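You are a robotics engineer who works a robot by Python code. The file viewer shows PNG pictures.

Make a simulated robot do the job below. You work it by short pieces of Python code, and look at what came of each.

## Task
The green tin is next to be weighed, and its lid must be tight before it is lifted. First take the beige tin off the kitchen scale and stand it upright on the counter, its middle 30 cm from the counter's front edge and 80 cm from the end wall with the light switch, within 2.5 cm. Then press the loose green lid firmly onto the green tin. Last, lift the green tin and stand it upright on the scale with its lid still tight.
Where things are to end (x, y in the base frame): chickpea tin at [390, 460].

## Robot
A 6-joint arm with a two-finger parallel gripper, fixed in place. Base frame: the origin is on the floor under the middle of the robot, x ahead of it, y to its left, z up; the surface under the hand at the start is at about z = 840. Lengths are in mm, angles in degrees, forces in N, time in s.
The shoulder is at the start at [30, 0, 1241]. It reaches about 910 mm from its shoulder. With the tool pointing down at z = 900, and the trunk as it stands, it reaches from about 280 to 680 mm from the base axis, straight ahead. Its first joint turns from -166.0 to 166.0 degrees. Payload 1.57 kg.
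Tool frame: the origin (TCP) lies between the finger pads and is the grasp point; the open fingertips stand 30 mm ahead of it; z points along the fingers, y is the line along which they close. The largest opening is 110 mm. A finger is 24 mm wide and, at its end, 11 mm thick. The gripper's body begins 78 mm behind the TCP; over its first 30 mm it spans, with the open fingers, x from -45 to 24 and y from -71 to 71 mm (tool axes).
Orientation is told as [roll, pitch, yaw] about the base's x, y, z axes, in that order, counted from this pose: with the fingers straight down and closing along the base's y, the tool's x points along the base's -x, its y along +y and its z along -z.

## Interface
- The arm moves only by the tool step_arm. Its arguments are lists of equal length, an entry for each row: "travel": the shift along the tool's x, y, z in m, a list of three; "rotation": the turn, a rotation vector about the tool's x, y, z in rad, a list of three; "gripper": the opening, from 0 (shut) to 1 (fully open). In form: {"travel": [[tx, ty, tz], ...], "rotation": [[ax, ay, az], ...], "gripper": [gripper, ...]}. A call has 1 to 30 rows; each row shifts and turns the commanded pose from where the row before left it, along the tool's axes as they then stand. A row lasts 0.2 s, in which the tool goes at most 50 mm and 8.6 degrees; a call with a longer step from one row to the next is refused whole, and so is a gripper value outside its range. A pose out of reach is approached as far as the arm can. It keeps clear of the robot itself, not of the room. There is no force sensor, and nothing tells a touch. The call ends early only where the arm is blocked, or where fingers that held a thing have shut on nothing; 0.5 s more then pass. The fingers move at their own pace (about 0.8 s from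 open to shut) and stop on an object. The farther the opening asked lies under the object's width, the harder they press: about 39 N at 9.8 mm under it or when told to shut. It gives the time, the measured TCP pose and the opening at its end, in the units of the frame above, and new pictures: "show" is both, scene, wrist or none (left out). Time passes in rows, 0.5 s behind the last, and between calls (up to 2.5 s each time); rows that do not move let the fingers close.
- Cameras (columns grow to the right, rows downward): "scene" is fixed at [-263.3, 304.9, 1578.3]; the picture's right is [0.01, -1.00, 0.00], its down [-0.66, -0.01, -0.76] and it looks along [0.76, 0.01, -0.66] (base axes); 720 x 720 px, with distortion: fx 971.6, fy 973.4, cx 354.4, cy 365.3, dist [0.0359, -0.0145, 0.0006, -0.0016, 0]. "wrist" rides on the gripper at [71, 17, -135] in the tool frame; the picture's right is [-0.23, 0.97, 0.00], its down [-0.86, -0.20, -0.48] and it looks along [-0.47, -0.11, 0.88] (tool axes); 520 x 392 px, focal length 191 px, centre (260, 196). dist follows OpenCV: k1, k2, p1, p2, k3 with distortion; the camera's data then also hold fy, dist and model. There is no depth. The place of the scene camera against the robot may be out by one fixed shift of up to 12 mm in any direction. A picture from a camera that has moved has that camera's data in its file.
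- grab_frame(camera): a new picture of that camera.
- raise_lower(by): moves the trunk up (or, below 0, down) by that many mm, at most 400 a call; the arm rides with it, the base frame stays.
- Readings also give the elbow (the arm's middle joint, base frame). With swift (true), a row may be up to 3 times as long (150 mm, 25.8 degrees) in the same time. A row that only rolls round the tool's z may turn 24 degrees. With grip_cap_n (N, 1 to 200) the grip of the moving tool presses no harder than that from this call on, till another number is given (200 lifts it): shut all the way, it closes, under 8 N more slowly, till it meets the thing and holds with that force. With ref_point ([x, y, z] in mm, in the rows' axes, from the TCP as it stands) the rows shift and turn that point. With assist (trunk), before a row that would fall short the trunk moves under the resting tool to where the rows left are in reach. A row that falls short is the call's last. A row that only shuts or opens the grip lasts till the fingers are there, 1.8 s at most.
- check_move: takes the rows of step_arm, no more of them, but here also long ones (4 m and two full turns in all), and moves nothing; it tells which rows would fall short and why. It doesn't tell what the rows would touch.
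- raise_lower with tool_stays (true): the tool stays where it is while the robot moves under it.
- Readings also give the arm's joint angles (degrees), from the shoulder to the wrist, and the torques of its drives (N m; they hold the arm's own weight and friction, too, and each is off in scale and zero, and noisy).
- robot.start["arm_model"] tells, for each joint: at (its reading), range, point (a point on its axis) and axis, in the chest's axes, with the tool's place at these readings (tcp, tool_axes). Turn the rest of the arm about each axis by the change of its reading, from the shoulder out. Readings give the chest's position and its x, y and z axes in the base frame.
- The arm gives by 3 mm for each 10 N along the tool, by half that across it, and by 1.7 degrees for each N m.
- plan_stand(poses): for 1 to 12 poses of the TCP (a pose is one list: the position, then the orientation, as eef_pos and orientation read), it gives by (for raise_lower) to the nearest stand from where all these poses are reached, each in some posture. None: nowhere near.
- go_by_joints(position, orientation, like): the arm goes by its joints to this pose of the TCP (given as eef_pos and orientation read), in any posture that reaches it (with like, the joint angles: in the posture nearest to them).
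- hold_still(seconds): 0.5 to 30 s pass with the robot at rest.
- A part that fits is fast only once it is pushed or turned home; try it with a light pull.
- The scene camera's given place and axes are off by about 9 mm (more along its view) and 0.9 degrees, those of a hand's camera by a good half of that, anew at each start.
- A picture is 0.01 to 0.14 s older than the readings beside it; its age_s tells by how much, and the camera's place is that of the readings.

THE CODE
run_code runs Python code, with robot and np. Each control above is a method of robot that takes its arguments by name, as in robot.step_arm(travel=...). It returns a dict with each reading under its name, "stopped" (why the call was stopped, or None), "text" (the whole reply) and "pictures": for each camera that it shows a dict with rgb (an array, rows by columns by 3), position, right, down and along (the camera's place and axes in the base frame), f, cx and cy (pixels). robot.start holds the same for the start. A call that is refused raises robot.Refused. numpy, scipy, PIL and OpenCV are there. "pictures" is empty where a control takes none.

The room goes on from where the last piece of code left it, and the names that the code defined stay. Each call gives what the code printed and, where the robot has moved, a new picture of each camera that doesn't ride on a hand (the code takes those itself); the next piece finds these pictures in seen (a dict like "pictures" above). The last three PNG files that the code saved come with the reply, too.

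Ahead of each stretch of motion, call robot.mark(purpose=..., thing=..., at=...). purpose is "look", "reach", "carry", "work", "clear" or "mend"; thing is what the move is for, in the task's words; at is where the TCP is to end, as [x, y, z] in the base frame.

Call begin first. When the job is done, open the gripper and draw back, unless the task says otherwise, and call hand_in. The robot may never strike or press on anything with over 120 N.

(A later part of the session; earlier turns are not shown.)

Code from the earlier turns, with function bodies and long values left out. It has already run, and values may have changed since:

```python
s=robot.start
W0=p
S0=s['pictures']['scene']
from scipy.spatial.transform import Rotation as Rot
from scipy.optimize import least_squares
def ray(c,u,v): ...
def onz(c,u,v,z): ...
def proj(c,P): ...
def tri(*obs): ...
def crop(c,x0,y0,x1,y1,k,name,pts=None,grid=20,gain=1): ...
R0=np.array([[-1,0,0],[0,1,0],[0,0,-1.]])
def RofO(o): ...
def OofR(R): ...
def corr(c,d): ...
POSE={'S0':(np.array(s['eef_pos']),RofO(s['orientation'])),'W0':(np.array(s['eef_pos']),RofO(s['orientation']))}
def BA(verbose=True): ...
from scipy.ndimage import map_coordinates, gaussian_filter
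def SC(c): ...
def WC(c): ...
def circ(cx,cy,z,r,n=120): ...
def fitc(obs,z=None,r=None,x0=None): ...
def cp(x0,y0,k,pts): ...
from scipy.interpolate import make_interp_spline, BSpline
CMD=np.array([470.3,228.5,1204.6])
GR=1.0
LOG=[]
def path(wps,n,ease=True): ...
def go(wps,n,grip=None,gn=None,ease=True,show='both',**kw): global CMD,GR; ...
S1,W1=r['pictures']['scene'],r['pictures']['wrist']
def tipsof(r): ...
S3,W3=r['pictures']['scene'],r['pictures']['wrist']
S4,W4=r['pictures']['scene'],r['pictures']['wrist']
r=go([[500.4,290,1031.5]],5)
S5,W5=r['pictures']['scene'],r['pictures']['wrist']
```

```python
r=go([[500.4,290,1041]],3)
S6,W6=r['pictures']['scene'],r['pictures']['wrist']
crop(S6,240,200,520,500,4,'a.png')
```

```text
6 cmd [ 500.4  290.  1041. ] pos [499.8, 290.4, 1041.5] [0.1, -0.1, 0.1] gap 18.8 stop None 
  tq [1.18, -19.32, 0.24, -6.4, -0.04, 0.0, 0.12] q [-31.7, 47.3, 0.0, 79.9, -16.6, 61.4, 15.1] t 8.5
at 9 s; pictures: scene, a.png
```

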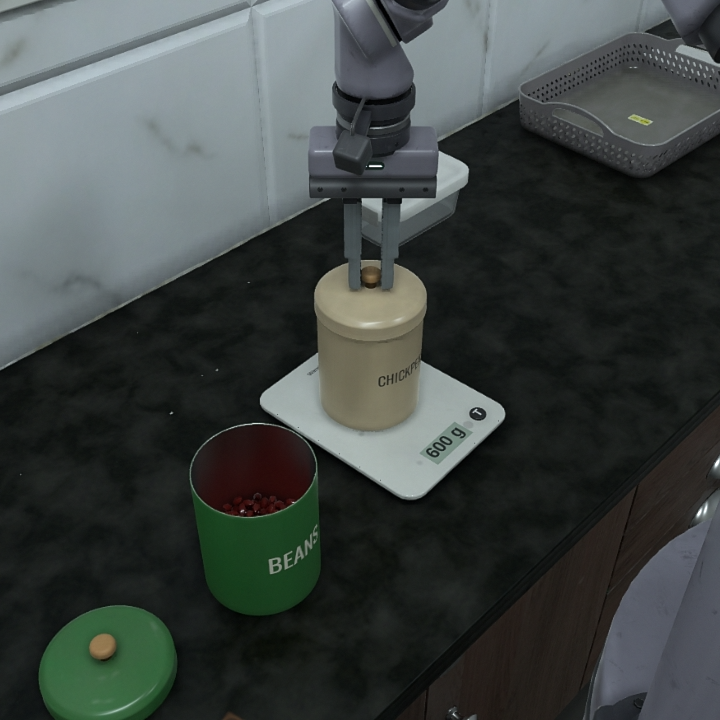

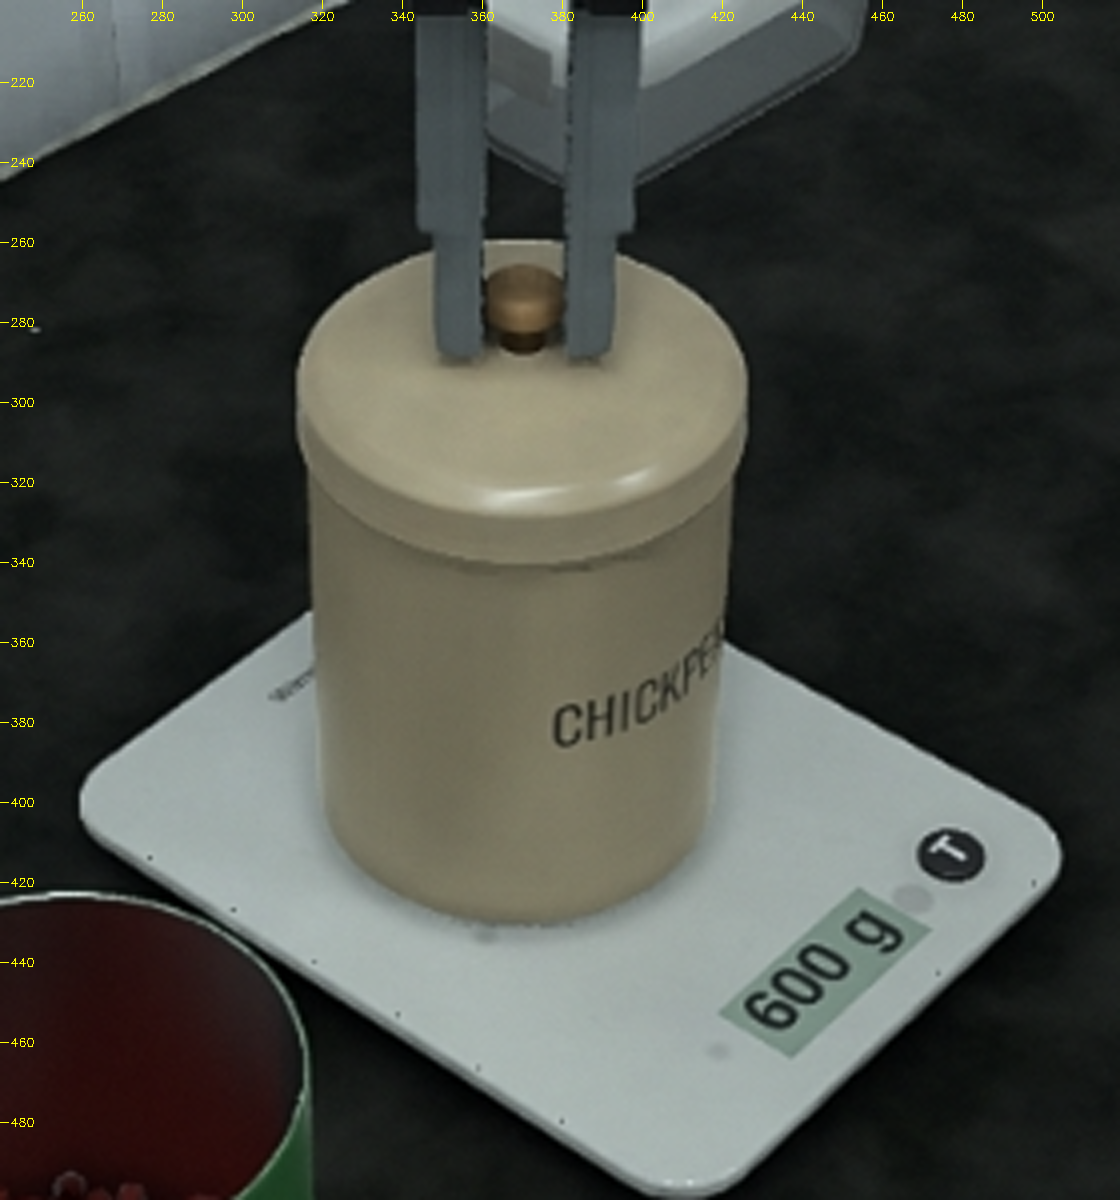

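```python
def edges(c,P,half=3,mode='step'):
    Q=proj(c,P);im=gaussian_filter(c['rgb'].astype(float),(.5,.5,0));out=[]
    T=np.gradient(Q,axis=0);T/=np.linalg.norm(T,axis=1)[:,None];N=np.stack([-T[:,1],T[:,0]],1)
    ts=np.arange(-half,half+.01,.1)
    for q,n,t in zip(Q,N,T):
        if not(3<q[0]<im.shape[1]-4 and 3<q[1]<im.shape[0]-4):continue
        pr=np.mean([[map_coordinates(im[...,k],[q[1]+ts*n[1]+o*t[1],q[0]+ts*n[0]+o*t[0]],order=3,prefilter=False) for k in range(3)] for o in(-1,0,1)],0)
        sc=np.linalg.norm(np.gradient(pr,axis=1),axis=0) if mode=='step' else pr.min(0)
        i=np.argmax(sc)
        if 1<i<len(ts)-2: out.append(q+ts[i]*n)
    return np.array(out)
def sides(c,cx,cy,r,z0,z1):
    o=np.array(c['position']);d=np.array([cx,cy])-o[:2];D=np.linalg.norm(d);a=np.arctan2(d[1],d[0]);res=[]
    for sg in(1,-1):
        b=a+sg*(np.pi/2+np.arcsin(r/D));P=np.array([[cx+r*np.cos(b),cy+r*np.sin(b),z] for z in np.linspace(z0,z1,15)])
        v=[]
        for e in edges(c,P):
            _,dd=ray(c,*e);n=np.array([-dd[1],dd[0]]);n/=np.linalg.norm(n);v.append(-d@n)
        res.append(np.median(v))
    return np.round(res,2)
for S in (S0,S6):
    print('beige body',sides(SC(S),500.3,290,52.4,935,970),sides(SC(S),500.3,290,52.4,875,910),'lid',sides(SC(S),500.3,290,54.4,984,993),'green',sides(SC(S),292.5,388.7,52.4,860,960))
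for W,pts in ((W0,[(195,40),(180,90),(160,150)]),(W1,[(115,50),(100,130),(82,220)])):
    a=onz(WC(W),*pts[0],840);b=onz(WC(W),*pts[2],840)
    e=edges(WC(W),np.linspace(a,b,20),5);E=np.array([onz(WC(W),*p,840) for p in e]);print((E[:,:2]@[.7071,.7071]).round(0))
def box(x,y,z,st=3):
    G=np.stack(np.meshgrid(*[np.linspace(a,b,max(2,int(abs(b-a)/st)+1)) for a,b in(x,y,z)],indexing='ij'),-1)
    m=np.zeros(G.shape[:3],bool);m[[0,-1]]=m[:,[0,-1]]=m[:,:,[0,-1]]=True
    return G[m]
Mc=np.array([[-.226,.974,0],[-.856,-.199,-.478],[-.466,-.108,.878]]).T
camb=box((-15,15),(-15,15),(-27,2))@Mc.T+[67,25,-135]
def fing(g): return np.vstack([box((-12,12),(sg*g,sg*(g+11.5)),(-8,30)) for sg in(1,-1)]+[box((-12,12),(sg*g,sg*(g+16)),(-70,-6)) for sg in(1,-1)]+[box((-17,17),(sg*g,sg*(g+16)),(-100,-68)) for sg in(1,-1)])
body=np.vstack([box((-45,24),(-57,57),(-108,-78)),box((-45,27),(-57,57),(-140,-108))])
r1=LOG[0][1];R=RofO(r1['orientation'])
cc=box((-15,15),(-15,15),(-27,2),100)@Mc.T+[67,25,-135]
bb=np.vstack([box((-45,24),(-57,57),(-108,-78),200),box((-17,17),(24.5,40.5),(-100,-68),200)])
crop(SC(S1),290,40,460,200,7,'a.png',proj(SC(S1),np.vstack([cc,bb])@R.T+r1['eef_pos']),gain=1.5)
def Rg(h,th): return RofO([0,-(90-th),h])
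def dcyl(P,c,r,z0,z1):
    a=np.hypot(P[:,0]-c[0],P[:,1]-c[1])-r;b=np.maximum(z0-P[:,2],P[:,2]-z1)
    return (np.hypot(np.maximum(a,0),np.maximum(b,0))+np.minimum(np.maximum(a,b),0)).min()
def dwall(P,c,r,z1): return np.hypot(np.hypot(P[:,0]-c[0],P[:,1]-c[1])-r,np.maximum(P[:,2]-z1,0)).min()
def dlid(P,c,zb): return min(dcyl(P,c,54.5,zb+121,zb+139),dcyl(P,c,42,zb+139,zb+145),dcyl(P,c,25,zb+139,zb+148),dcyl(P,c,10.5,zb+139,zb+166))
G=np.array([292.5,388.7]);Tg=np.array([398,467.])
for th,hc,c in [(58,62,21),(55,68,18),(55,68,21),(50,75,18),(50,75,21),(45,80,18),(45,76,14),(40,82,12)]:
    row=[]
    for h in (26,36,46,60,110,126,140,155):
        R=Rg(h,th);t=np.r_[Tg,840+hc]-R[:,2]*c
        row.append([round(dwall(P@R.T+t,G,52.4,974)) for P in(fing(55),body,camb)])
    print(th,hc,c,'lid',round(dlid(fing(51.5)@R.T+t,Tg,840),1),round(dlid(body@R.T+t,Tg,840),1),row)
```

```text
beige body [ 52.6 -53.2] [ 51.77 -51.78] lid [ 54.69 -54.98] green [ 52.53 -52.99]
beige body [ 52.3 -53.4] [ 51.78 -52.19] lid [ 54.6  -55.76] green [ 52.53 -52.99]
[307. 307. 309. 307. 299. 307. 307. 307. 307. 308. 307. 308. 307. 308. 307. 307. 308. 307. 307. 307.]
[310. 311. 310. 311. 310. 310. 310. 310. 310. 310. 311. 311. 311. 311. 310. 311. 310. 311. 310. 310.]
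58 62 21 lid 2.0 4.9 [[16, 3, 11], [30, 5, 15], [18, 3, 25], [3, 0, 10], [3, 21, 82], [8, 37, 112], [11, 47, 136], [16, 57, 158]]
55 68 18 lid 2.0 6.6 [[14, 1, 6], [28, 3, 11], [16, 2, 19], [1, 0, 6], [3, 22, 83], [8, 39, 114], [10, 50, 138], [15, 61, 161]]
55 68 21 lid 2.0 9.6 [[14, 1, 9], [28, 3, 13], [16, 2, 20], [1, 1, 8], [3, 24, 85], [8, 41, 116], [11, 53, 140], [16, 64, 163]]
50 75 18 lid 1.9 12.0 [[10, 0, 0], [24, 0, 5], [12, 0, 8], [0, 1, 0], [3, 25, 87], [8, 44, 119], [10, 57, 144], [15, 70, 168]]
50 75 21 lid 1.9 15.0 [[10, 1, 2], [24, 1, 6], [12, 1, 10], [0, 2, 2], [3, 26, 89], [8, 46, 121], [11, 60, 146], [16, 73, 170]]
45 80 18 lid 2.2 15.7 [[6, 0, 0], [19, 0, 0], [7, 0, 0], [0, 0, 0], [3, 27, 91], [8, 47, 124], [10, 63, 149], [15, 77, 173]]
45 76 14 lid 3.8 8.9 [[3, 0, 0], [17, 0, 0], [5, 0, 0], [0, 0, 0], [3, 23, 88], [8, 43, 120], [10, 57, 146], [13, 71, 170]]
40 82 12 lid 3.7 11.6 [[0, 0, 0], [13, 0, 0], [1, 0, 0], [0, 0, 0], [3, 24, 91], [8, 45, 123], [10, 62, 149], [12, 77, 173]]
at 9 s; pictures: a.png
```

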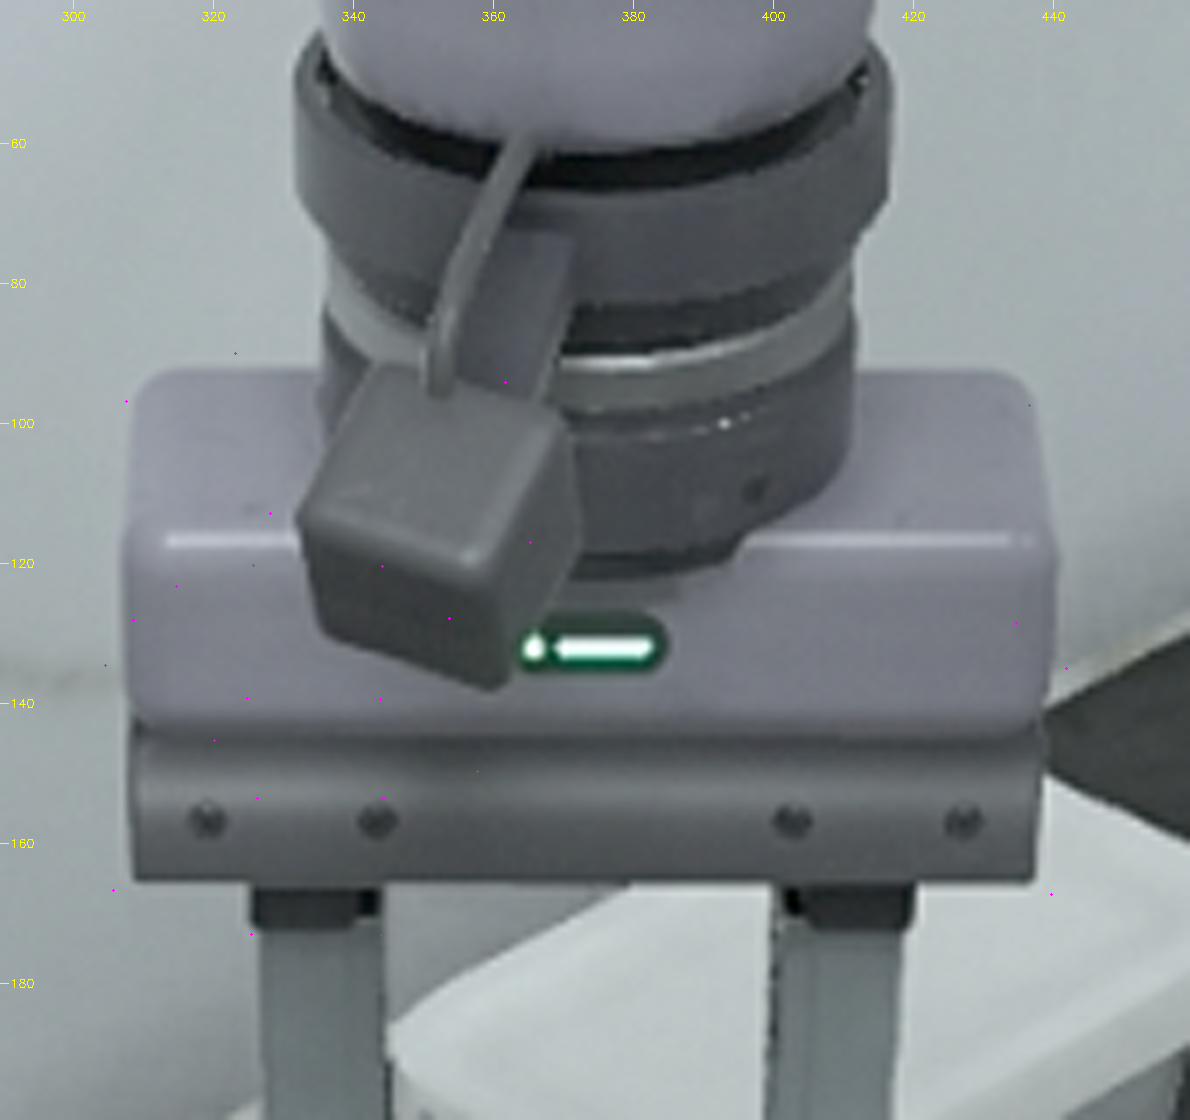

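```python
AM=s['arm_model'];CH=np.array(s['chest position'])
def fk(q,allp=False):
    R=np.eye(3);t=np.zeros(3);pts=[]
    for i in range(7):
        a=np.array(AM['axis'][i]);p=np.array(AM['point'][i]);pts.append(R@p+t+CH)
        Ri=Rot.from_rotvec(a*np.radians(q[i]-AM['at'][i])).as_matrix()
        t=t+R@(p-Ri@p);R=R@Ri
    P=R@np.array(AM['tcp'])+t+CH;Rt=R@np.array(AM['tool_axes']).T
    return (P,Rt,pts) if allp else (P,Rt)
def ik(P,R,q0):
    idx=[0,1,3,4,5,6]
    def f(x):
        q=np.zeros(7);q[idx]=x;p,r=fk(q);return np.r_[p-P,200*Rot.from_matrix(r@R.T).as_rotvec()]
    o=least_squares(f,np.array(q0)[idx]);q=np.zeros(7);q[idx]=o.x
    return q,np.linalg.norm(o.fun),np.linalg.svd(o.jac)[1][-1]
B=np.array([500.3,290.1])
q=np.array(r['joint angles'])
th,hc,c=45,75,15
for h1 in (90,):
    qq=q.copy()
    t1=np.r_[B,858.7+hc]-Rg(h1,th)[:,2]*(c+90)
    for u in np.linspace(0,1,8):
        qq,e,sv=ik(np.array([500,290,1070])*(1-u)+u*t1,Rg(h1*u,90-u*45),qq);print('app',qq.round(0),round(e,1),round(sv,2))
    t2=np.r_[B,858.7+hc]-Rg(h1,th)[:,2]*c
    for u in np.linspace(0,1,6):
        R=Rg(h1+u*(140-h1),th);t=np.r_[B*(1-u)+u*Tg,858.7-19*u+hc]-R[:,2]*c
        qq,e,sv=ik(t,R,qq);print('carry',qq.round(0),round(e,1),round(sv,2),[p.round(0) for p in fk(qq,True)[2][3:6]])
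    qq,e,sv=ik(t-R[:,2]*100,R,qq);print('back',qq.round(0),e,sv)
```

```text
app [-32.  45.   0.  78. -18.  66.  14.] 0.0 1.16
app [-32.  41.   0.  88. -17.  52.   7.] 0.0 1.25
app [-30.  38.   0.  97. -11.  37.  -3.] 0.0 1.06
app [-27.  36.   0. 105.   5.  23. -27.] 0.0 0.66
app [-22.  36.   0. 110.  44.  19. -79.] 0.0 0.44
app [ -16.   38.    0.  112.   66.   28. -122.] 0.0 0.58
app [ -10.   43.    0.  108.   63.   42. -143.] 0.0 0.87
app [  -5.   49.    0.  101.   52.   58. -155.] 0.0 1.16
carry [ -13.   59.    0.   95.   63.   53. -157.] 0.0 1.02 [array([ 335.,   70., 1386.]), array([ 409.,   87., 1310.]), array([ 500.,  108., 1116.])]
carry [ -17.   61.    0.   90.   54.   57. -156.] 0.0 1.09 [array([ 335.,   92., 1372.]), array([ 412.,  116., 1301.]), array([ 512.,  146., 1112.])]
carry [ -21.   65.    0.   83.   46.   62. -154.] 0.0 1.13 [array([ 333.,  117., 1355.]), array([ 413.,  147., 1290.]), array([ 522.,  189., 1109.])]
carry [ -26.   68.    0.   74.   37.   68. -153.] 0.0 1.11 [array([ 329.,  142., 1333.]), array([ 411.,  182., 1275.]), array([ 530.,  238., 1105.])]
carry [ -30.   73.    0.   63.   29.   76. -153.] 0.0 1.0 [array([ 323.,  169., 1304.]), array([ 407.,  217., 1256.]), array([ 536.,  292., 1101.])]
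carry [ -35.   80.    0.   47.   20.   87. -153.] 0.0 0.76 [array([ 313.,  195., 1262.]), array([ 397.,  253., 1229.]), array([ 538.,  350., 1097.])]
back [ -28.   77.    0.   41.   10.  102. -156.] 4.3701327998784017e-13 0.633071061850585
at 9 s; pictures: none, as the robot has not moved
```

```python
RC=R0.copy()
def spl(P,u):
    P=np.array(P,float);k=min(2,len(P)-1)
    t=np.r_[[0]*k,np.linspace(0,1,len(P)-k+1),[1]*k]
    Q=BSpline(t,P,k)(np.linspace(0,1,600));L=np.r_[0,np.cumsum(np.linalg.norm(np.diff(Q,axis=0),axis=1))]
    return np.stack([np.interp(u*L[-1],L,Q[:,i]) for i in range(3)],1)
def ease(u): return (1-np.cos(np.pi*np.clip(u,0,1)))/2
def rows(poses):
    p,R=CMD,RC;tr=[];ro=[]
    for p2,R2 in poses:
        tr.append([float(v) for v in R.T@(p2-p)/1000]);ro.append([float(v) for v in Rot.from_matrix(R.T@R2).as_rotvec()]);p,R=p2,R2
    return tr,ro
def run(poses,gs,show='both',**kw):
    global CMD,RC,GR
    tr,ro=rows(poses)
    gs=[float(g) for g in (gs if np.ndim(gs) else [gs]*len(poses))]
    r=robot.step_arm(travel=tr,rotation=ro,gripper=gs,show=show,**kw)
    CMD,RC=np.array(poses[-1][0],float),poses[-1][1];GR=gs[-1];LOG.append((CMD.copy(),r))
    print(len(LOG)-1,'cmd',CMD.round(1),OofR(RC).round(1),'pos',r['eef_pos'],r['orientation'],'gap',r['finger_gap'],'stop',r['stopped'],'\n  tq',r['joint torques'],'q',r['joint angles'],'t',r['time'],r['chest position'])
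    return r
def test(poses,gs,obst):
    qq=np.array(LOG[-1][1]['joint angles']);tr,ro=rows(poses)
    gs=gs if np.ndim(gs) else [gs]*len(poses)
    for (p,R),g,a,b in zip(poses,gs,tr,ro):
        qq,e,sv=ik(p,R,qq)
        print(p.round(0),qq.round(0),round(e,1),round(sv,2),'step',round(np.linalg.norm(a)*1000),round(np.degrees(np.linalg.norm(b)),1),[[round(o(P@R.T+p)) for P in(fing(max(9.5,g*55)),body,camb)] for o in obst])
    print(robot.check_move(travel=tr,rotation=ro,gripper=[float(g) for g in gs])['text'])
def tin(c,zb,lid=True): return (lambda P:min(dcyl(P,c,52.5,zb,zb+135),dlid(P,c,zb))) if lid else (lambda P:dcyl(P,c,52.5,zb,zb+135))
H1=75;Rb=Rg(H1,45);zb=Rb[:,2];hd=np.array([np.cos(np.radians(H1)),np.sin(np.radians(H1)),0])
AX=np.r_[B,858.7+75]
n=16;u=np.arange(1,n+1)/n
tip=spl([np.r_[B,1009.3],np.r_[B,1035]-8*hd,np.r_[B,1040]-75*hd,AX-zb*100,AX-zb*80],ease(u))
P1=[(np.array([500.4,290,1039.2]),R0)]*2
for t,uu in zip(tip,u):
    R=Rg(H1*ease(uu),90-45*ease(uu/.85));P1.append((t-30*R[:,2],R))
G1=[0,.3]+[min(1,.3+.7*(i+1)/6) for i in range(n)]
test(P1,G1,[tin(B,858.7)])
```

```text
[ 500.  290. 1039.] [-32.  48.   0.  79. -17.  62.  15.] 0.0 1.16 step 2 0.0 [[-1, 92, 158]]
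[ 500.  290. 1039.] [-32.  48.   0.  79. -17.  62.  15.] 0.0 1.16 step 0 0.0 [[2, 92, 158]]
[ 500.  290. 1040.] [-32.  47.   0.  80. -17.  61.  15.] 0.0 1.17 step 1 0.9 [[4, 94, 159]]
[ 499.  288. 1044.] [-32.  46.   0.  83. -17.  58.  15.] 0.0 1.2 step 4 2.8 [[8, 97, 162]]
[ 496.  285. 1049.] [-33.  43.   0.  87. -17.  53.  14.] 0.0 1.24 step 6 4.5 [[14, 102, 167]]
[ 493.  280. 1055.] [-33.  40.   0.  92. -17.  46.  13.] 0.0 1.25 step 9 6.0 [[20, 108, 173]]
[ 489.  271. 1060.] [-32.  36.   0.  99. -16.  37.  11.] 0.0 1.04 step 11 7.2 [[24, 114, 180]]
[ 484.  259. 1064.] [-31.  32.   0. 107. -13.  26.   7.] 0.0 0.74 step 13 8.2 [[27, 120, 183]]
[ 479.  245. 1065.] [-28.  29.   0. 115.  -0.  15.  -9.] 0.0 0.41 step 15 8.7 [[28, 127, 186]]
[ 475.  230. 1064.] [-24.  27.   0. 121.  59.   8. -74.] 0.0 0.18 step 16 8.9 [[32, 135, 191]]
[ 472.  215. 1060.] [ -19.   27.    0.  125.  100.   16. -131.] 0.0 0.33 step 16 8.7 [[35, 140, 197]]
[ 470.  205. 1050.] [ -14.   30.    0.  127.  103.   27. -150.] 0.0 0.54 step 14 8.2 [[33, 138, 199]]
[ 471.  204. 1037.] [ -11.   34.    0.  126.   99.   35. -159.] 0.0 0.7 step 12 7.3 [[28, 130, 194]]
[ 474.  206. 1027.] [  -9.   37.    0.  124.   92.   41. -163.] 0.0 0.81 step 10 6.2 [[24, 122, 189]]
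[ 476.  209. 1020.] [  -7.   40.    0.  121.   86.   45. -164.] 0.0 0.88 step 8 4.8 [[21, 115, 184]]
[ 478.  212. 1015.] [  -7.   42.    0.  118.   81.   46. -163.] 0.0 0.91 step 6 3.5 [[19, 109, 180]]
[ 480.  214. 1012.] [  -7.   43.    0.  116.   78.   47. -162.] 0.0 0.93 step 4 2.1 [[19, 105, 177]]
[ 480.  215. 1011.] [  -7.   43.    0.  116.   77.   48. -162.] 0.0 0.94 step 1 0.7 [[19, 104, 176]]
every row is in reach
at 9 s; pictures: scene
```

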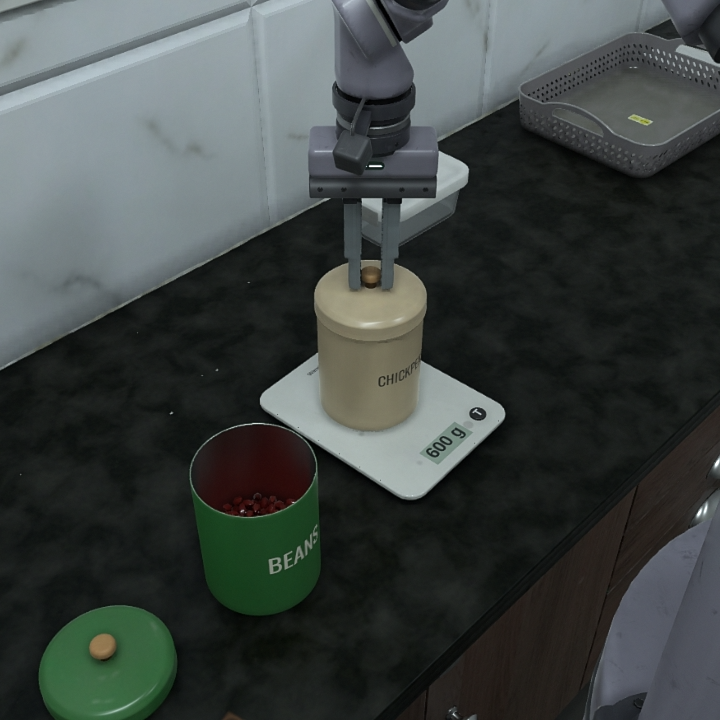

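```python
H1=105;Rb=Rg(H1,45);zb=Rb[:,2];hd=np.array([np.cos(np.radians(H1)),np.sin(np.radians(H1)),0])
def Rty(h,tilt,yaw):
    ax=np.array([np.sin(np.radians(h)),-np.cos(np.radians(h)),0])
    return Rot.from_rotvec(ax*np.radians(tilt)).as_matrix()@RofO([0,0,yaw])
def trap(u,a=.25):
    u=np.clip(u,0,1);v=1/(1-a)
    return np.where(u<a,v*u*u/(2*a),np.where(u>1-a,1-v*(1-u)**2/(2*a),v*(u-a/2)))
print(np.abs(Rty(H1,45,H1)-Rb).max())
n=18;u=np.arange(1,n+1)/n
tip=spl([np.r_[B,1009.3],np.r_[B,1035]-5*hd,np.r_[B,1038]-75*hd,AX-zb*100,AX-zb*80],trap(u,.15))
P1=[(np.array([500.4,290,1039.2]),R0)]*2
for t,uu in zip(tip,u):
    R=Rty(H1,45*trap(uu),H1*trap(uu));P1.append((t-30*R[:,2],R))
G1=[0,.35]+[min(1,.35+.65*(i+1)/6) for i in range(n)]
test(P1,G1,[tin(B,858.7)])
```

```text
1.1102230246251565e-16
[ 500.  290. 1039.] [-32.  48.   0.  79. -17.  62.  15.] 0.0 1.16 step 2 0.0 [[-1, 92, 158]]
[ 500.  290. 1039.] [-32.  48.   0.  79. -17.  62.  15.] 0.0 1.16 step 0 0.0 [[2, 92, 158]]
[ 500.  290. 1041.] [-31.  48.   0.  79. -16.  62.  14.] 0.0 1.17 step 2 0.9 [[4, 94, 160]]
[ 501.  288. 1045.] [-31.  47.   0.  80. -15.  62.  10.] 0.0 1.17 step 5 2.8 [[10, 98, 163]]
[ 502.  283. 1052.] [-30.  46.   0.  81. -13.  62.   3.] 0.0 1.18 step 8 4.7 [[16, 105, 169]]
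[ 504.  276. 1058.] [-28.  45.   0.  82.  -9.  61.  -7.] 0.0 1.2 step 9 6.6 [[22, 111, 175]]
[ 506.  267. 1062.] [-25.  44.   0.  83.  -5.  61. -19.] 0.0 1.21 step 10 8.2 [[25, 117, 181]]
[ 509.  258. 1064.] [-23.  43.   0.  84.  -0.  61. -32.] 0.0 1.22 step 10 8.5 [[28, 121, 186]]
[ 512.  248. 1065.] [-20.  43.   0.  85.   4.  61. -46.] 0.0 1.22 step 10 8.5 [[28, 126, 192]]
[ 514.  238. 1065.] [-18.  43.   0.  86.   8.  62. -59.] 0.0 1.23 step 10 8.5 [[31, 130, 198]]
[ 517.  229. 1064.] [-15.  44.   0.  86.  11.  63. -72.] 0.0 1.23 step 10 8.5 [[34, 135, 201]]
[ 519.  219. 1062.] [-13.  44.   0.  86.  15.  64. -85.] 0.0 1.23 step 10 8.5 [[40, 139, 204]]
[ 522.  210. 1058.] [-10.  46.   0.  86.  18.  66. -98.] 0.0 1.23 step 10 8.5 [[47, 143, 206]]
[ 523.  204. 1050.] [  -8.   47.    0.   86.   21.   68. -111.] 0.0 1.24 step 10 8.5 [[44, 141, 204]]
[ 523.  204. 1041.] [  -7.   50.    0.   85.   24.   69. -123.] 0.0 1.24 step 9 8.5 [[37, 134, 199]]
[ 523.  205. 1032.] [  -6.   52.    0.   85.   26.   71. -134.] 0.0 1.24 step 9 8.2 [[31, 126, 193]]
[ 522.  208. 1024.] [  -6.   53.    0.   84.   28.   72. -143.] 0.0 1.24 step 9 6.6 [[25, 118, 187]]
[ 521.  211. 1017.] [  -5.   55.    0.   84.   30.   73. -150.] 0.0 1.24 step 8 4.7 [[21, 110, 181]]
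[ 521.  214. 1013.] [  -5.   56.    0.   84.   31.   73. -153.] 0.0 1.24 step 5 2.8 [[19, 106, 178]]
[ 520.  215. 1011.] [  -5.   56.    0.   84.   31.   74. -155.] 0.0 1.24 step 2 0.9 [[19, 104, 176]]
every row is in reach
at 9 s; pictures: scene
```

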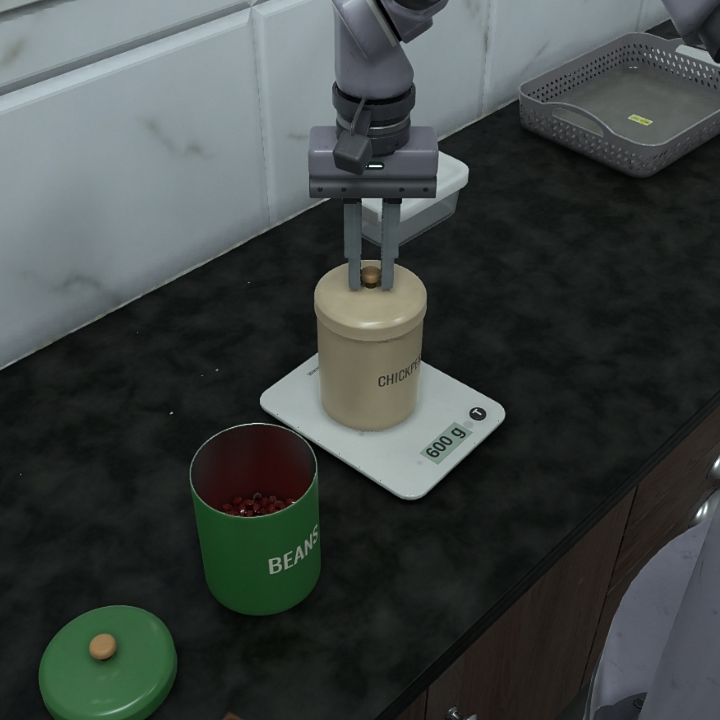

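```python
robot.mark(purpose='mend',thing='beige tin lid',at=[500,290,1039])
r=run(P1[:2],G1[:2],show='none')
assert r['finger_gap']>28
robot.mark(purpose='reach',thing='beige tin',at=[float(v) for v in (AX-15*zb).round()])
r=run(P1[2:],G1[2:])
S8,W8=r['pictures']['scene'],r['pictures']['wrist']
def tinpts(c,z): return np.vstack([circ(*c,z,52.4,60),circ(*c,z+121.3,54.6,60),[[*c,z+159.8]]])
pp=np.vstack([tipsof(r),tinpts(B,858.7)])
crop(SC(S8),260,170,580,470,4,'a.png',proj(SC(S8),pp))
crop(WC(W8),150,100,370,300,5,'b.png',proj(WC(W8),pp),grid=10)
crop(W8,0,0,520,392,2,'c.png',grid=50,gain=1.4)
```

```text
7 cmd [ 500.4  290.  1039.2] [0. 0. 0.] pos [500.7, 290.6, 1039.4] [0.1, -0.1, 0.1] gap 39.1 stop None 
  tq [0.95, -19.34, 0.16, -6.03, -0.06, -0.09, 0.16] q [-31.7, 47.5, 0.0, 79.8, -16.6, 61.3, 15.1] t 9.4 [-0.2, 0.3, 1240.1]
8 cmd [ 520.4  215.  1011.5] [  0. -45. 105.] pos [519.4, 215.2, 1011.3] [-0.4, -45.0, 105.2] gap 110.2 stop None 
  tq [1.3, -20.03, 0.28, -5.13, 0.46, 0.57, 0.16] q [-5.2, 55.9, 0.0, 84.2, 31.6, 73.2, -155.0] t 13.5 [-0.3, 0.3, 1240.1]
at 13 s; pictures: scene, a.png, b.png, c.png
```

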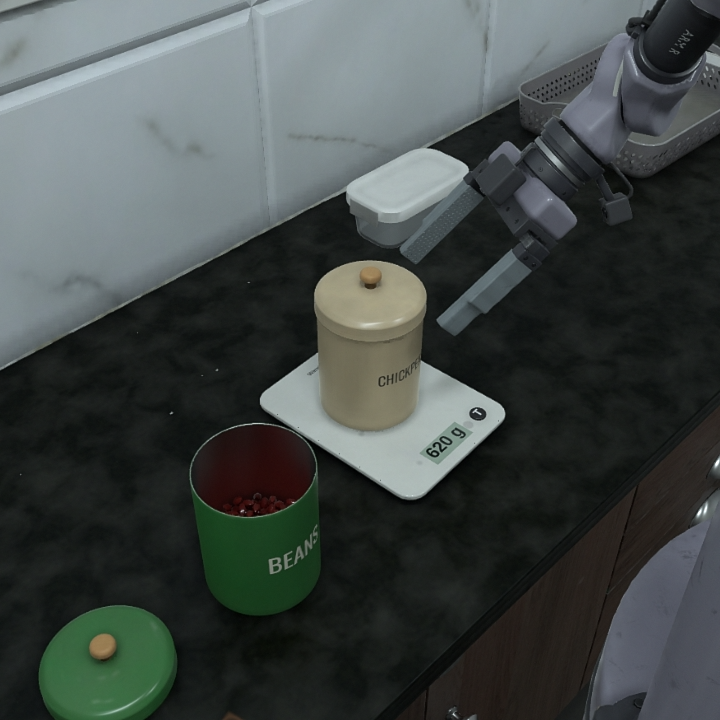

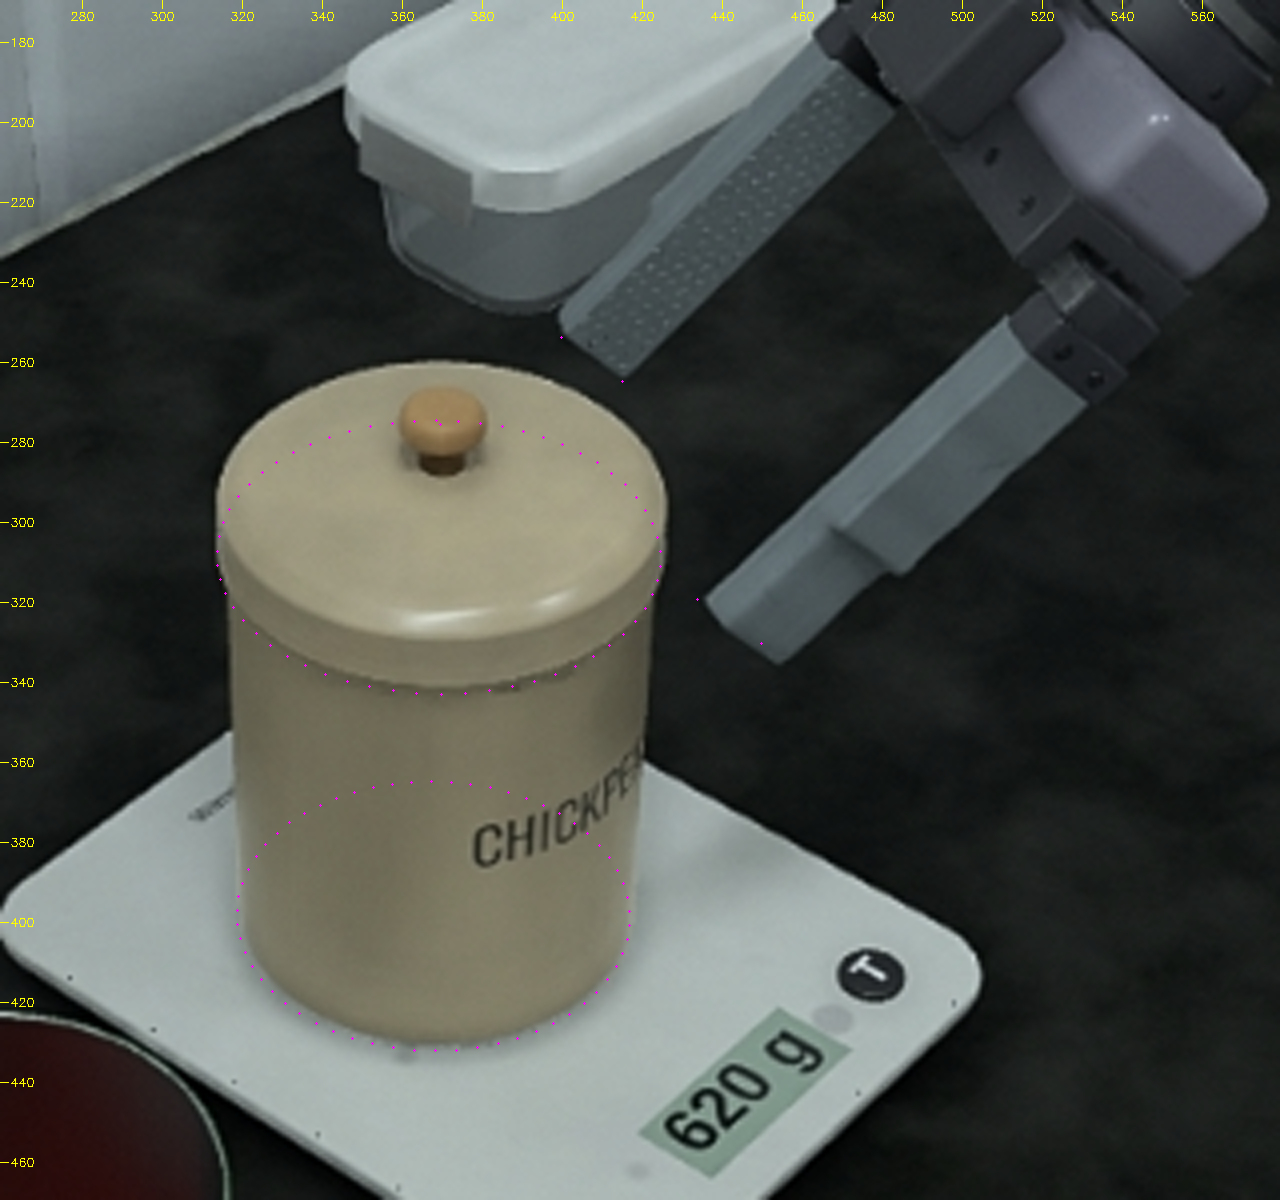

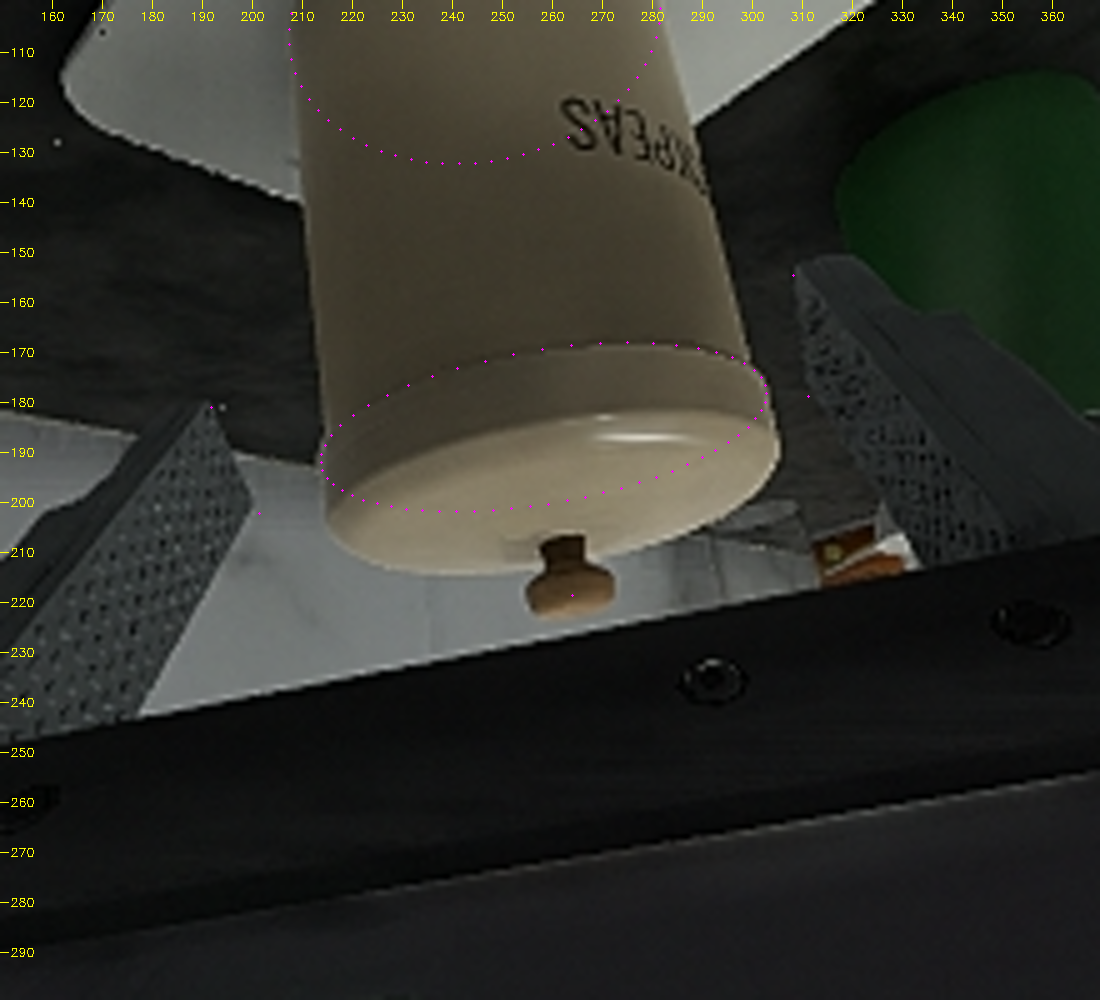

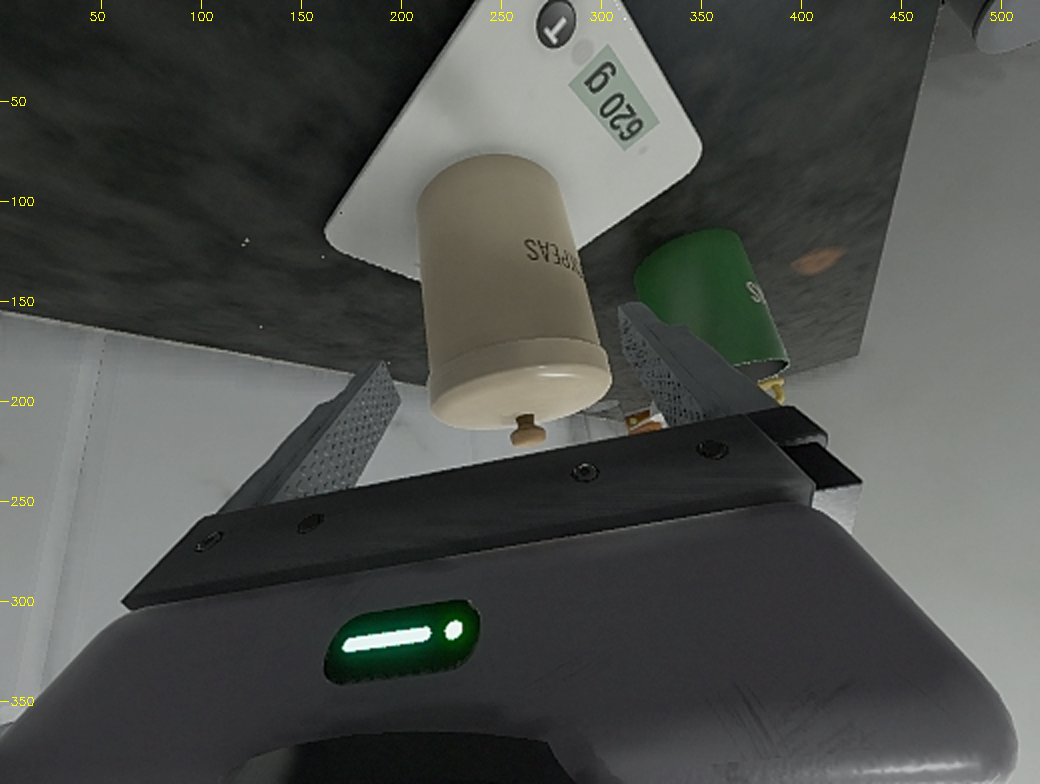

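```python
t0,Rr0=POSE['W0'];w0=WC(W0)
MNT={k:Rr0.T@w0[k] for k in('right','down','along')};MNT['position']=Rr0.T@(w0['position']-t0)
print(MNT)
def WT(W,p,R):
    n=dict(W)
    for k in('right','down','along'):n[k]=R@MNT[k]
    n['position']=np.array(p)+R@MNT['position'];return n
def WR(r): return WT(r['pictures']['wrist'],r['eef_pos'],RofO(r['orientation']))
wc=WT(W8,CMD,RC)
for z in ((865,900),(900,935),(935,970)): print(z,sides(wc,*B,52.4,*z),sides(WR(r),*B,52.4,*z),sides(WC(W8),*B,52.4,*z))
print('scene',sides(SC(S8),*B,52.4,935,970))
print(tri((SC(S8),370.2,274.8),(wc,263.7,217.3)),tri((SC(S8),370.2,274.8),(WR(r),263.7,217.3)),onz(SC(S8),370.2,274.8,1018.5))
```

```text
{'right': array([-0.22748995,  0.97377336, -0.00370989]), 'down': array([-0.85494287, -0.20155009, -0.47796469]), 'along': array([-0.46617701, -0.10556041,  0.87837122]), 'position': array([  67.2402366 ,   23.82799484, -135.70697306])}
(865, 900) [ 50.98 -52.01] [ 51.11 -51.63] [ 51.49 -52.01]
(900, 935) [ 51.91 -53.14] [ 52.28 -52.65] [ 52.65 -53.02]
(935, 970) [ 52.04 -53.44] [ 52.52 -52.64] [ 52.76 -53.11]
scene [ 52.2 -53.5]
(array([ 501.12353078,  289.53017384, 1018.85773356]), [np.float64(0.003974777549589329), np.float64(0.003974777549451074)]) (array([ 500.40442956,  289.46776028, 1019.00005109]), [np.float64(0.312265573204835), np.float64(0.3122655732049518)]) [ 501.60928689  289.51914567 1018.5       ]
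at 13 s; pictures: none, as the robot has not moved
```

```python
B=np.array([501.1,289.6]);AX=np.r_[B,858.7+75]
def line(p,n,R=None): return [(q,RC) for q in spl([CMD,p],ease(np.arange(1,n+1)/n))]
r=run(line(AX-15*zb,8),1.)
S9,W9=r['pictures']['scene'],r['pictures']['wrist']
wc=WT(W9,CMD,RC)
for z in ((865,900),(900,920)): print(z,sides(wc,*B,52.4,*z))
print('scene',sides(SC(S9),*B,52.4,935,970))
crop(S9,260,200,580,500,4,'a.png')
crop(W9,0,0,520,392,2,'c.png',grid=50,gain=1.4)
```

```text
9 cmd [503.8 279.4 944.3] [  0. -45. 105.] pos [504.2, 279.0, 944.6] [-0.2, -44.9, 105.2] gap 110.2 stop None 
  tq [1.03, -20.97, 0.19, -4.44, 0.46, 0.52, 0.12] q [-12.4, 63.7, 0.0, 82.6, 41.8, 64.6, -155.2] t 15.4 [-0.2, 0.4, 1240.1]
(865, 900) [ 52.06 -50.88]
(900, 920) [ 52.88 -51.95]
scene [ 52.8 -53. ]
at 15 s; pictures: scene, a.png, c.png
```

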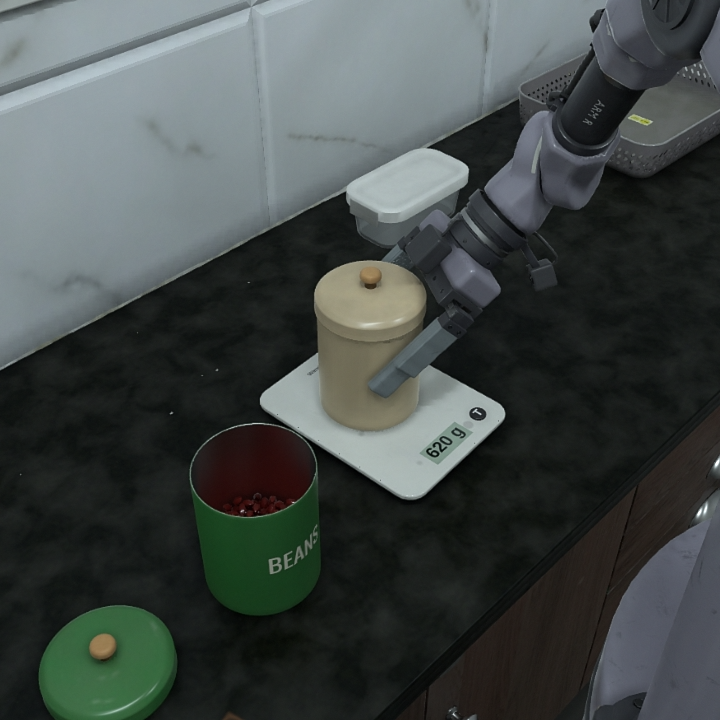

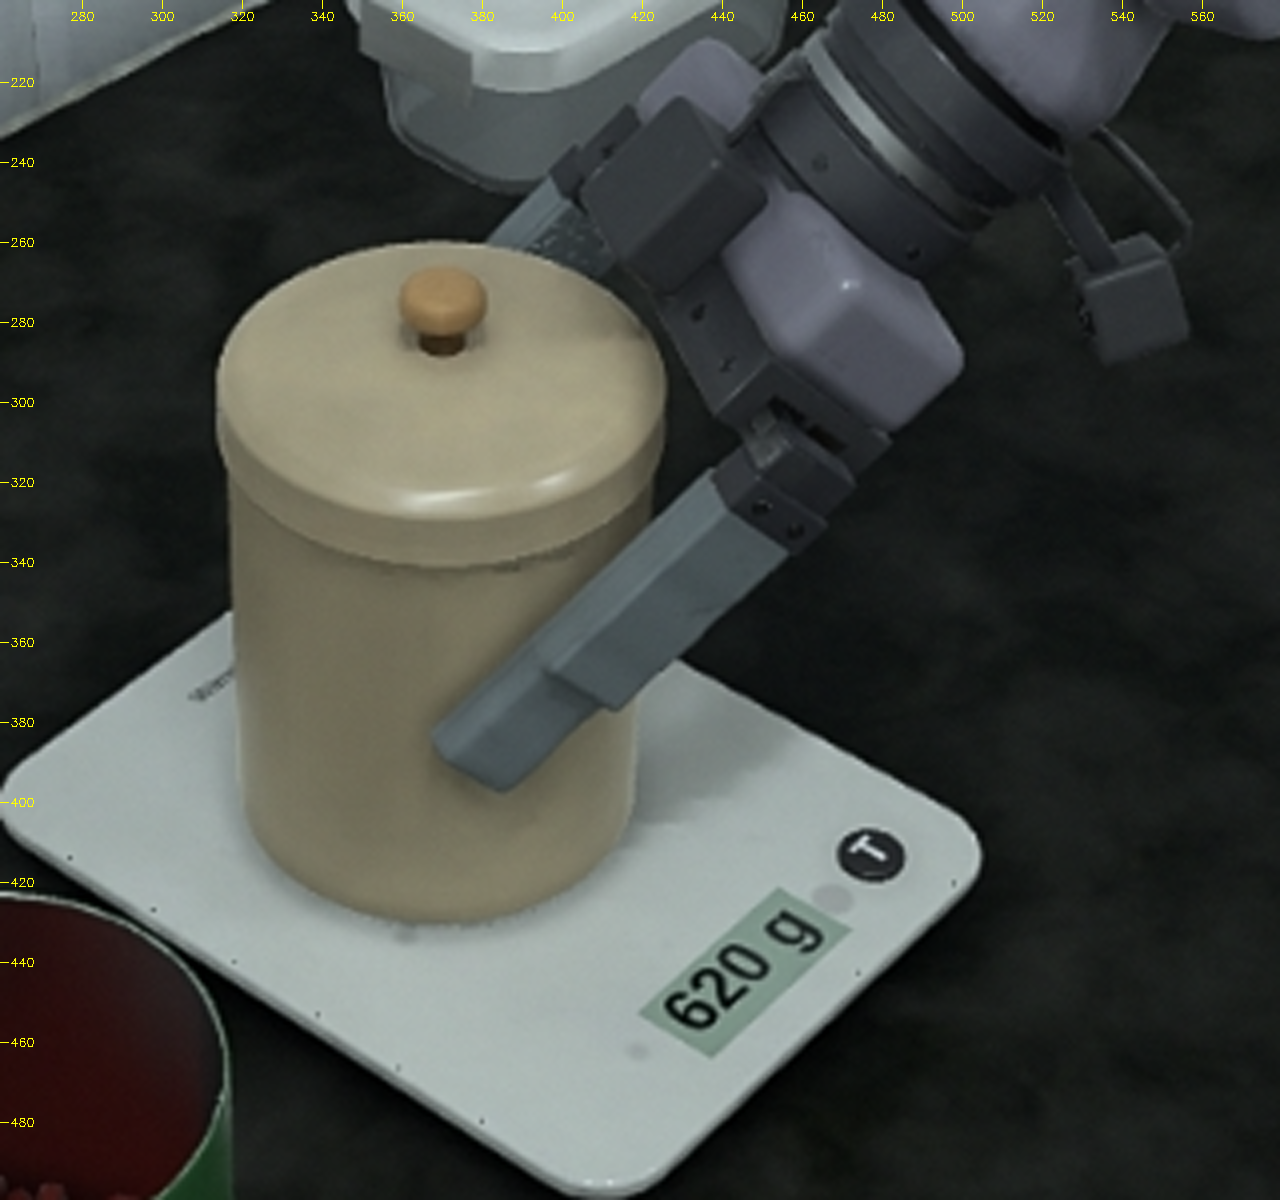

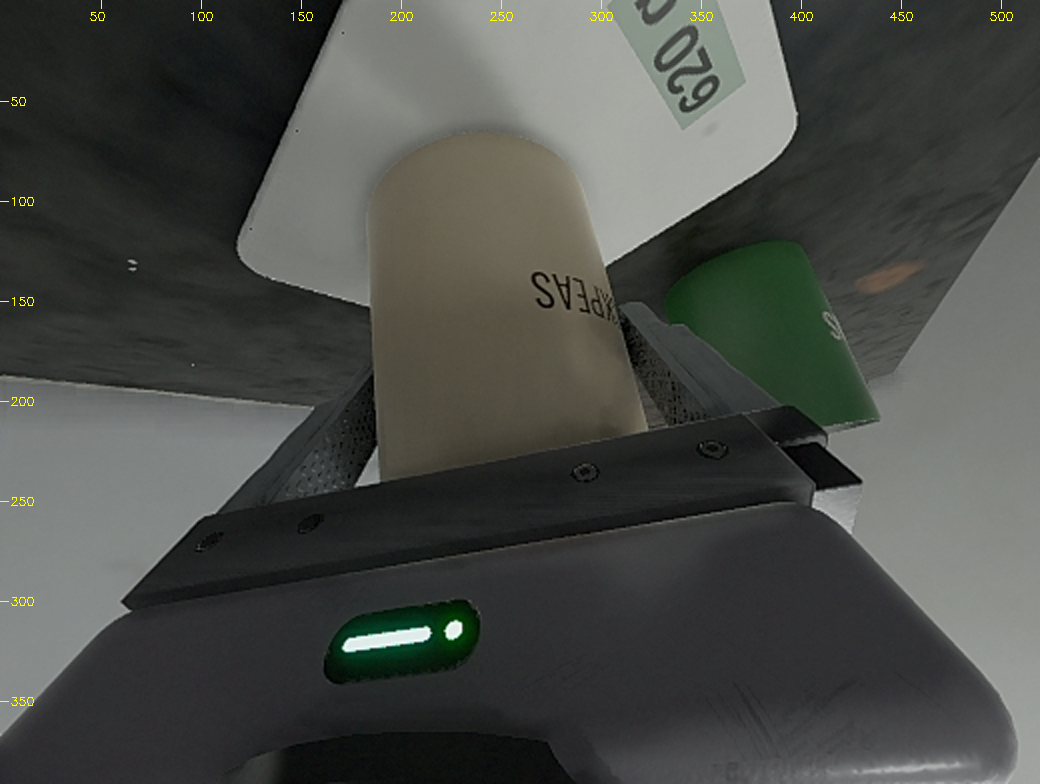

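```python
r=run([(CMD.copy(),RC)],0.,show='none')
assert 98<r['finger_gap']<108
H2=140;Rp=Rg(H2,45);Tg=np.array([397.5,467.]);AX2=np.r_[Tg,839.7+75]
robot.mark(purpose='carry',thing='beige tin',at=[float(v) for v in (AX2-15*Rp[:,2]).round()])
r=run(line(CMD+[0,0,25],4),0.)
S11,W11=r['pictures']['scene'],r['pictures']['wrist']
crop(S11,260,200,580,500,4,'a.png')
crop(W11,0,0,520,392,2,'c.png',grid=50,gain=1.4)
n=13;u=ease(np.arange(1,n+1)/n)
A=spl([AX+[0,0,25],[490,340,AX[2]+35],[445,438,AX[2]+28],np.r_[Tg+[2,1],AX2[2]+32],AX2+[0,0,12]],u)
P2=[]
for a,uu in zip(A,u):
    R=Rg(H1+(H2-H1)*min(1,uu/.93),45);P2.append((a-15*R[:,2],R))
test(P2,.94,[tin(G,839.7,False)]);print((np.linalg.norm(A[:,:2]-G,axis=1)-107).round(0))
```

```text
10 cmd [503.8 279.4 944.3] [  0. -45. 105.] pos [503.7, 278.9, 944.7] [-0.3, -44.9, 105.2] gap 104.5 stop None 
  tq [1.14, -20.85, 0.32, -4.86, 0.36, 0.55, 0.13] q [-12.4, 63.6, 0.0, 82.9, 42.1, 64.3, -155.4] t 16.7 [-0.3, 0.3, 1240.1]
11 cmd [503.8 279.4 969.3] [  0. -45. 105.] pos [504.0, 280.0, 970.0] [-0.3, -44.8, 105.1] gap 104.5 stop None 
  tq [0.97, -22.71, 0.13, -6.05, 1.11, 1.41, 0.14] q [-12.4, 60.2, 0.0, 84.3, 40.5, 65.5, -153.6] t 18.0 [0.2, 0.6, 1240.1]
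[503. 283. 970.] [ -13.   61.    0.   83.   40.   66. -153.] 0.0 1.18 step 3 0.5 [[118, 184, 278]]
[501. 292. 972.] [ -14.   61.    0.   82.   39.   67. -153.] 0.0 1.18 step 10 1.6 [[112, 179, 272]]
[498. 307. 974.] [ -16.   62.    0.   79.   37.   69. -152.] 0.0 1.17 step 16 2.6 [[103, 172, 263]]
[492. 327. 976.] [ -18.   63.    0.   76.   34.   71. -151.] 0.0 1.15 step 21 3.4 [[90, 162, 252]]
[485. 350. 977.] [ -20.   65.    0.   72.   32.   74. -151.] 0.0 1.11 step 24 4.0 [[77, 151, 237]]
[475. 375. 976.] [ -23.   67.    0.   67.   29.   77. -150.] 0.0 1.06 step 27 4.4 [[63, 139, 222]]
[464. 400. 974.] [ -26.   69.    0.   62.   26.   81. -150.] 0.0 0.99 step 28 4.5 [[50, 126, 206]]
[450. 423. 971.] [ -29.   72.    0.   57.   23.   84. -150.] 0.0 0.91 step 27 4.4 [[40, 113, 191]]
[435. 442. 966.] [ -31.   74.    0.   53.   21.   87. -151.] 0.0 0.85 step 24 4.0 [[30, 100, 176]]
[419. 453. 960.] [ -33.   76.    0.   51.   20.   88. -152.] 0.0 0.82 step 20 3.4 [[20, 86, 162]]
[409. 459. 950.] [ -34.   77.    0.   49.   19.   89. -153.] 0.0 0.79 step 15 2.1 [[15, 74, 153]]
[406. 460. 941.] [ -35.   78.    0.   49.   20.   88. -153.] 0.0 0.79 step 10 0.0 [[13, 66, 148]]
[406. 460. 937.] [ -35.   78.    0.   49.   20.   88. -153.] 0.0 0.79 step 3 0.0 [[13, 64, 147]]
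every row is in reach
[122. 116. 107.  95.  83.  70.  59.  50.  41.  32.  26.  24.  24.]
at 18 s; pictures: scene, a.png, c.png
```

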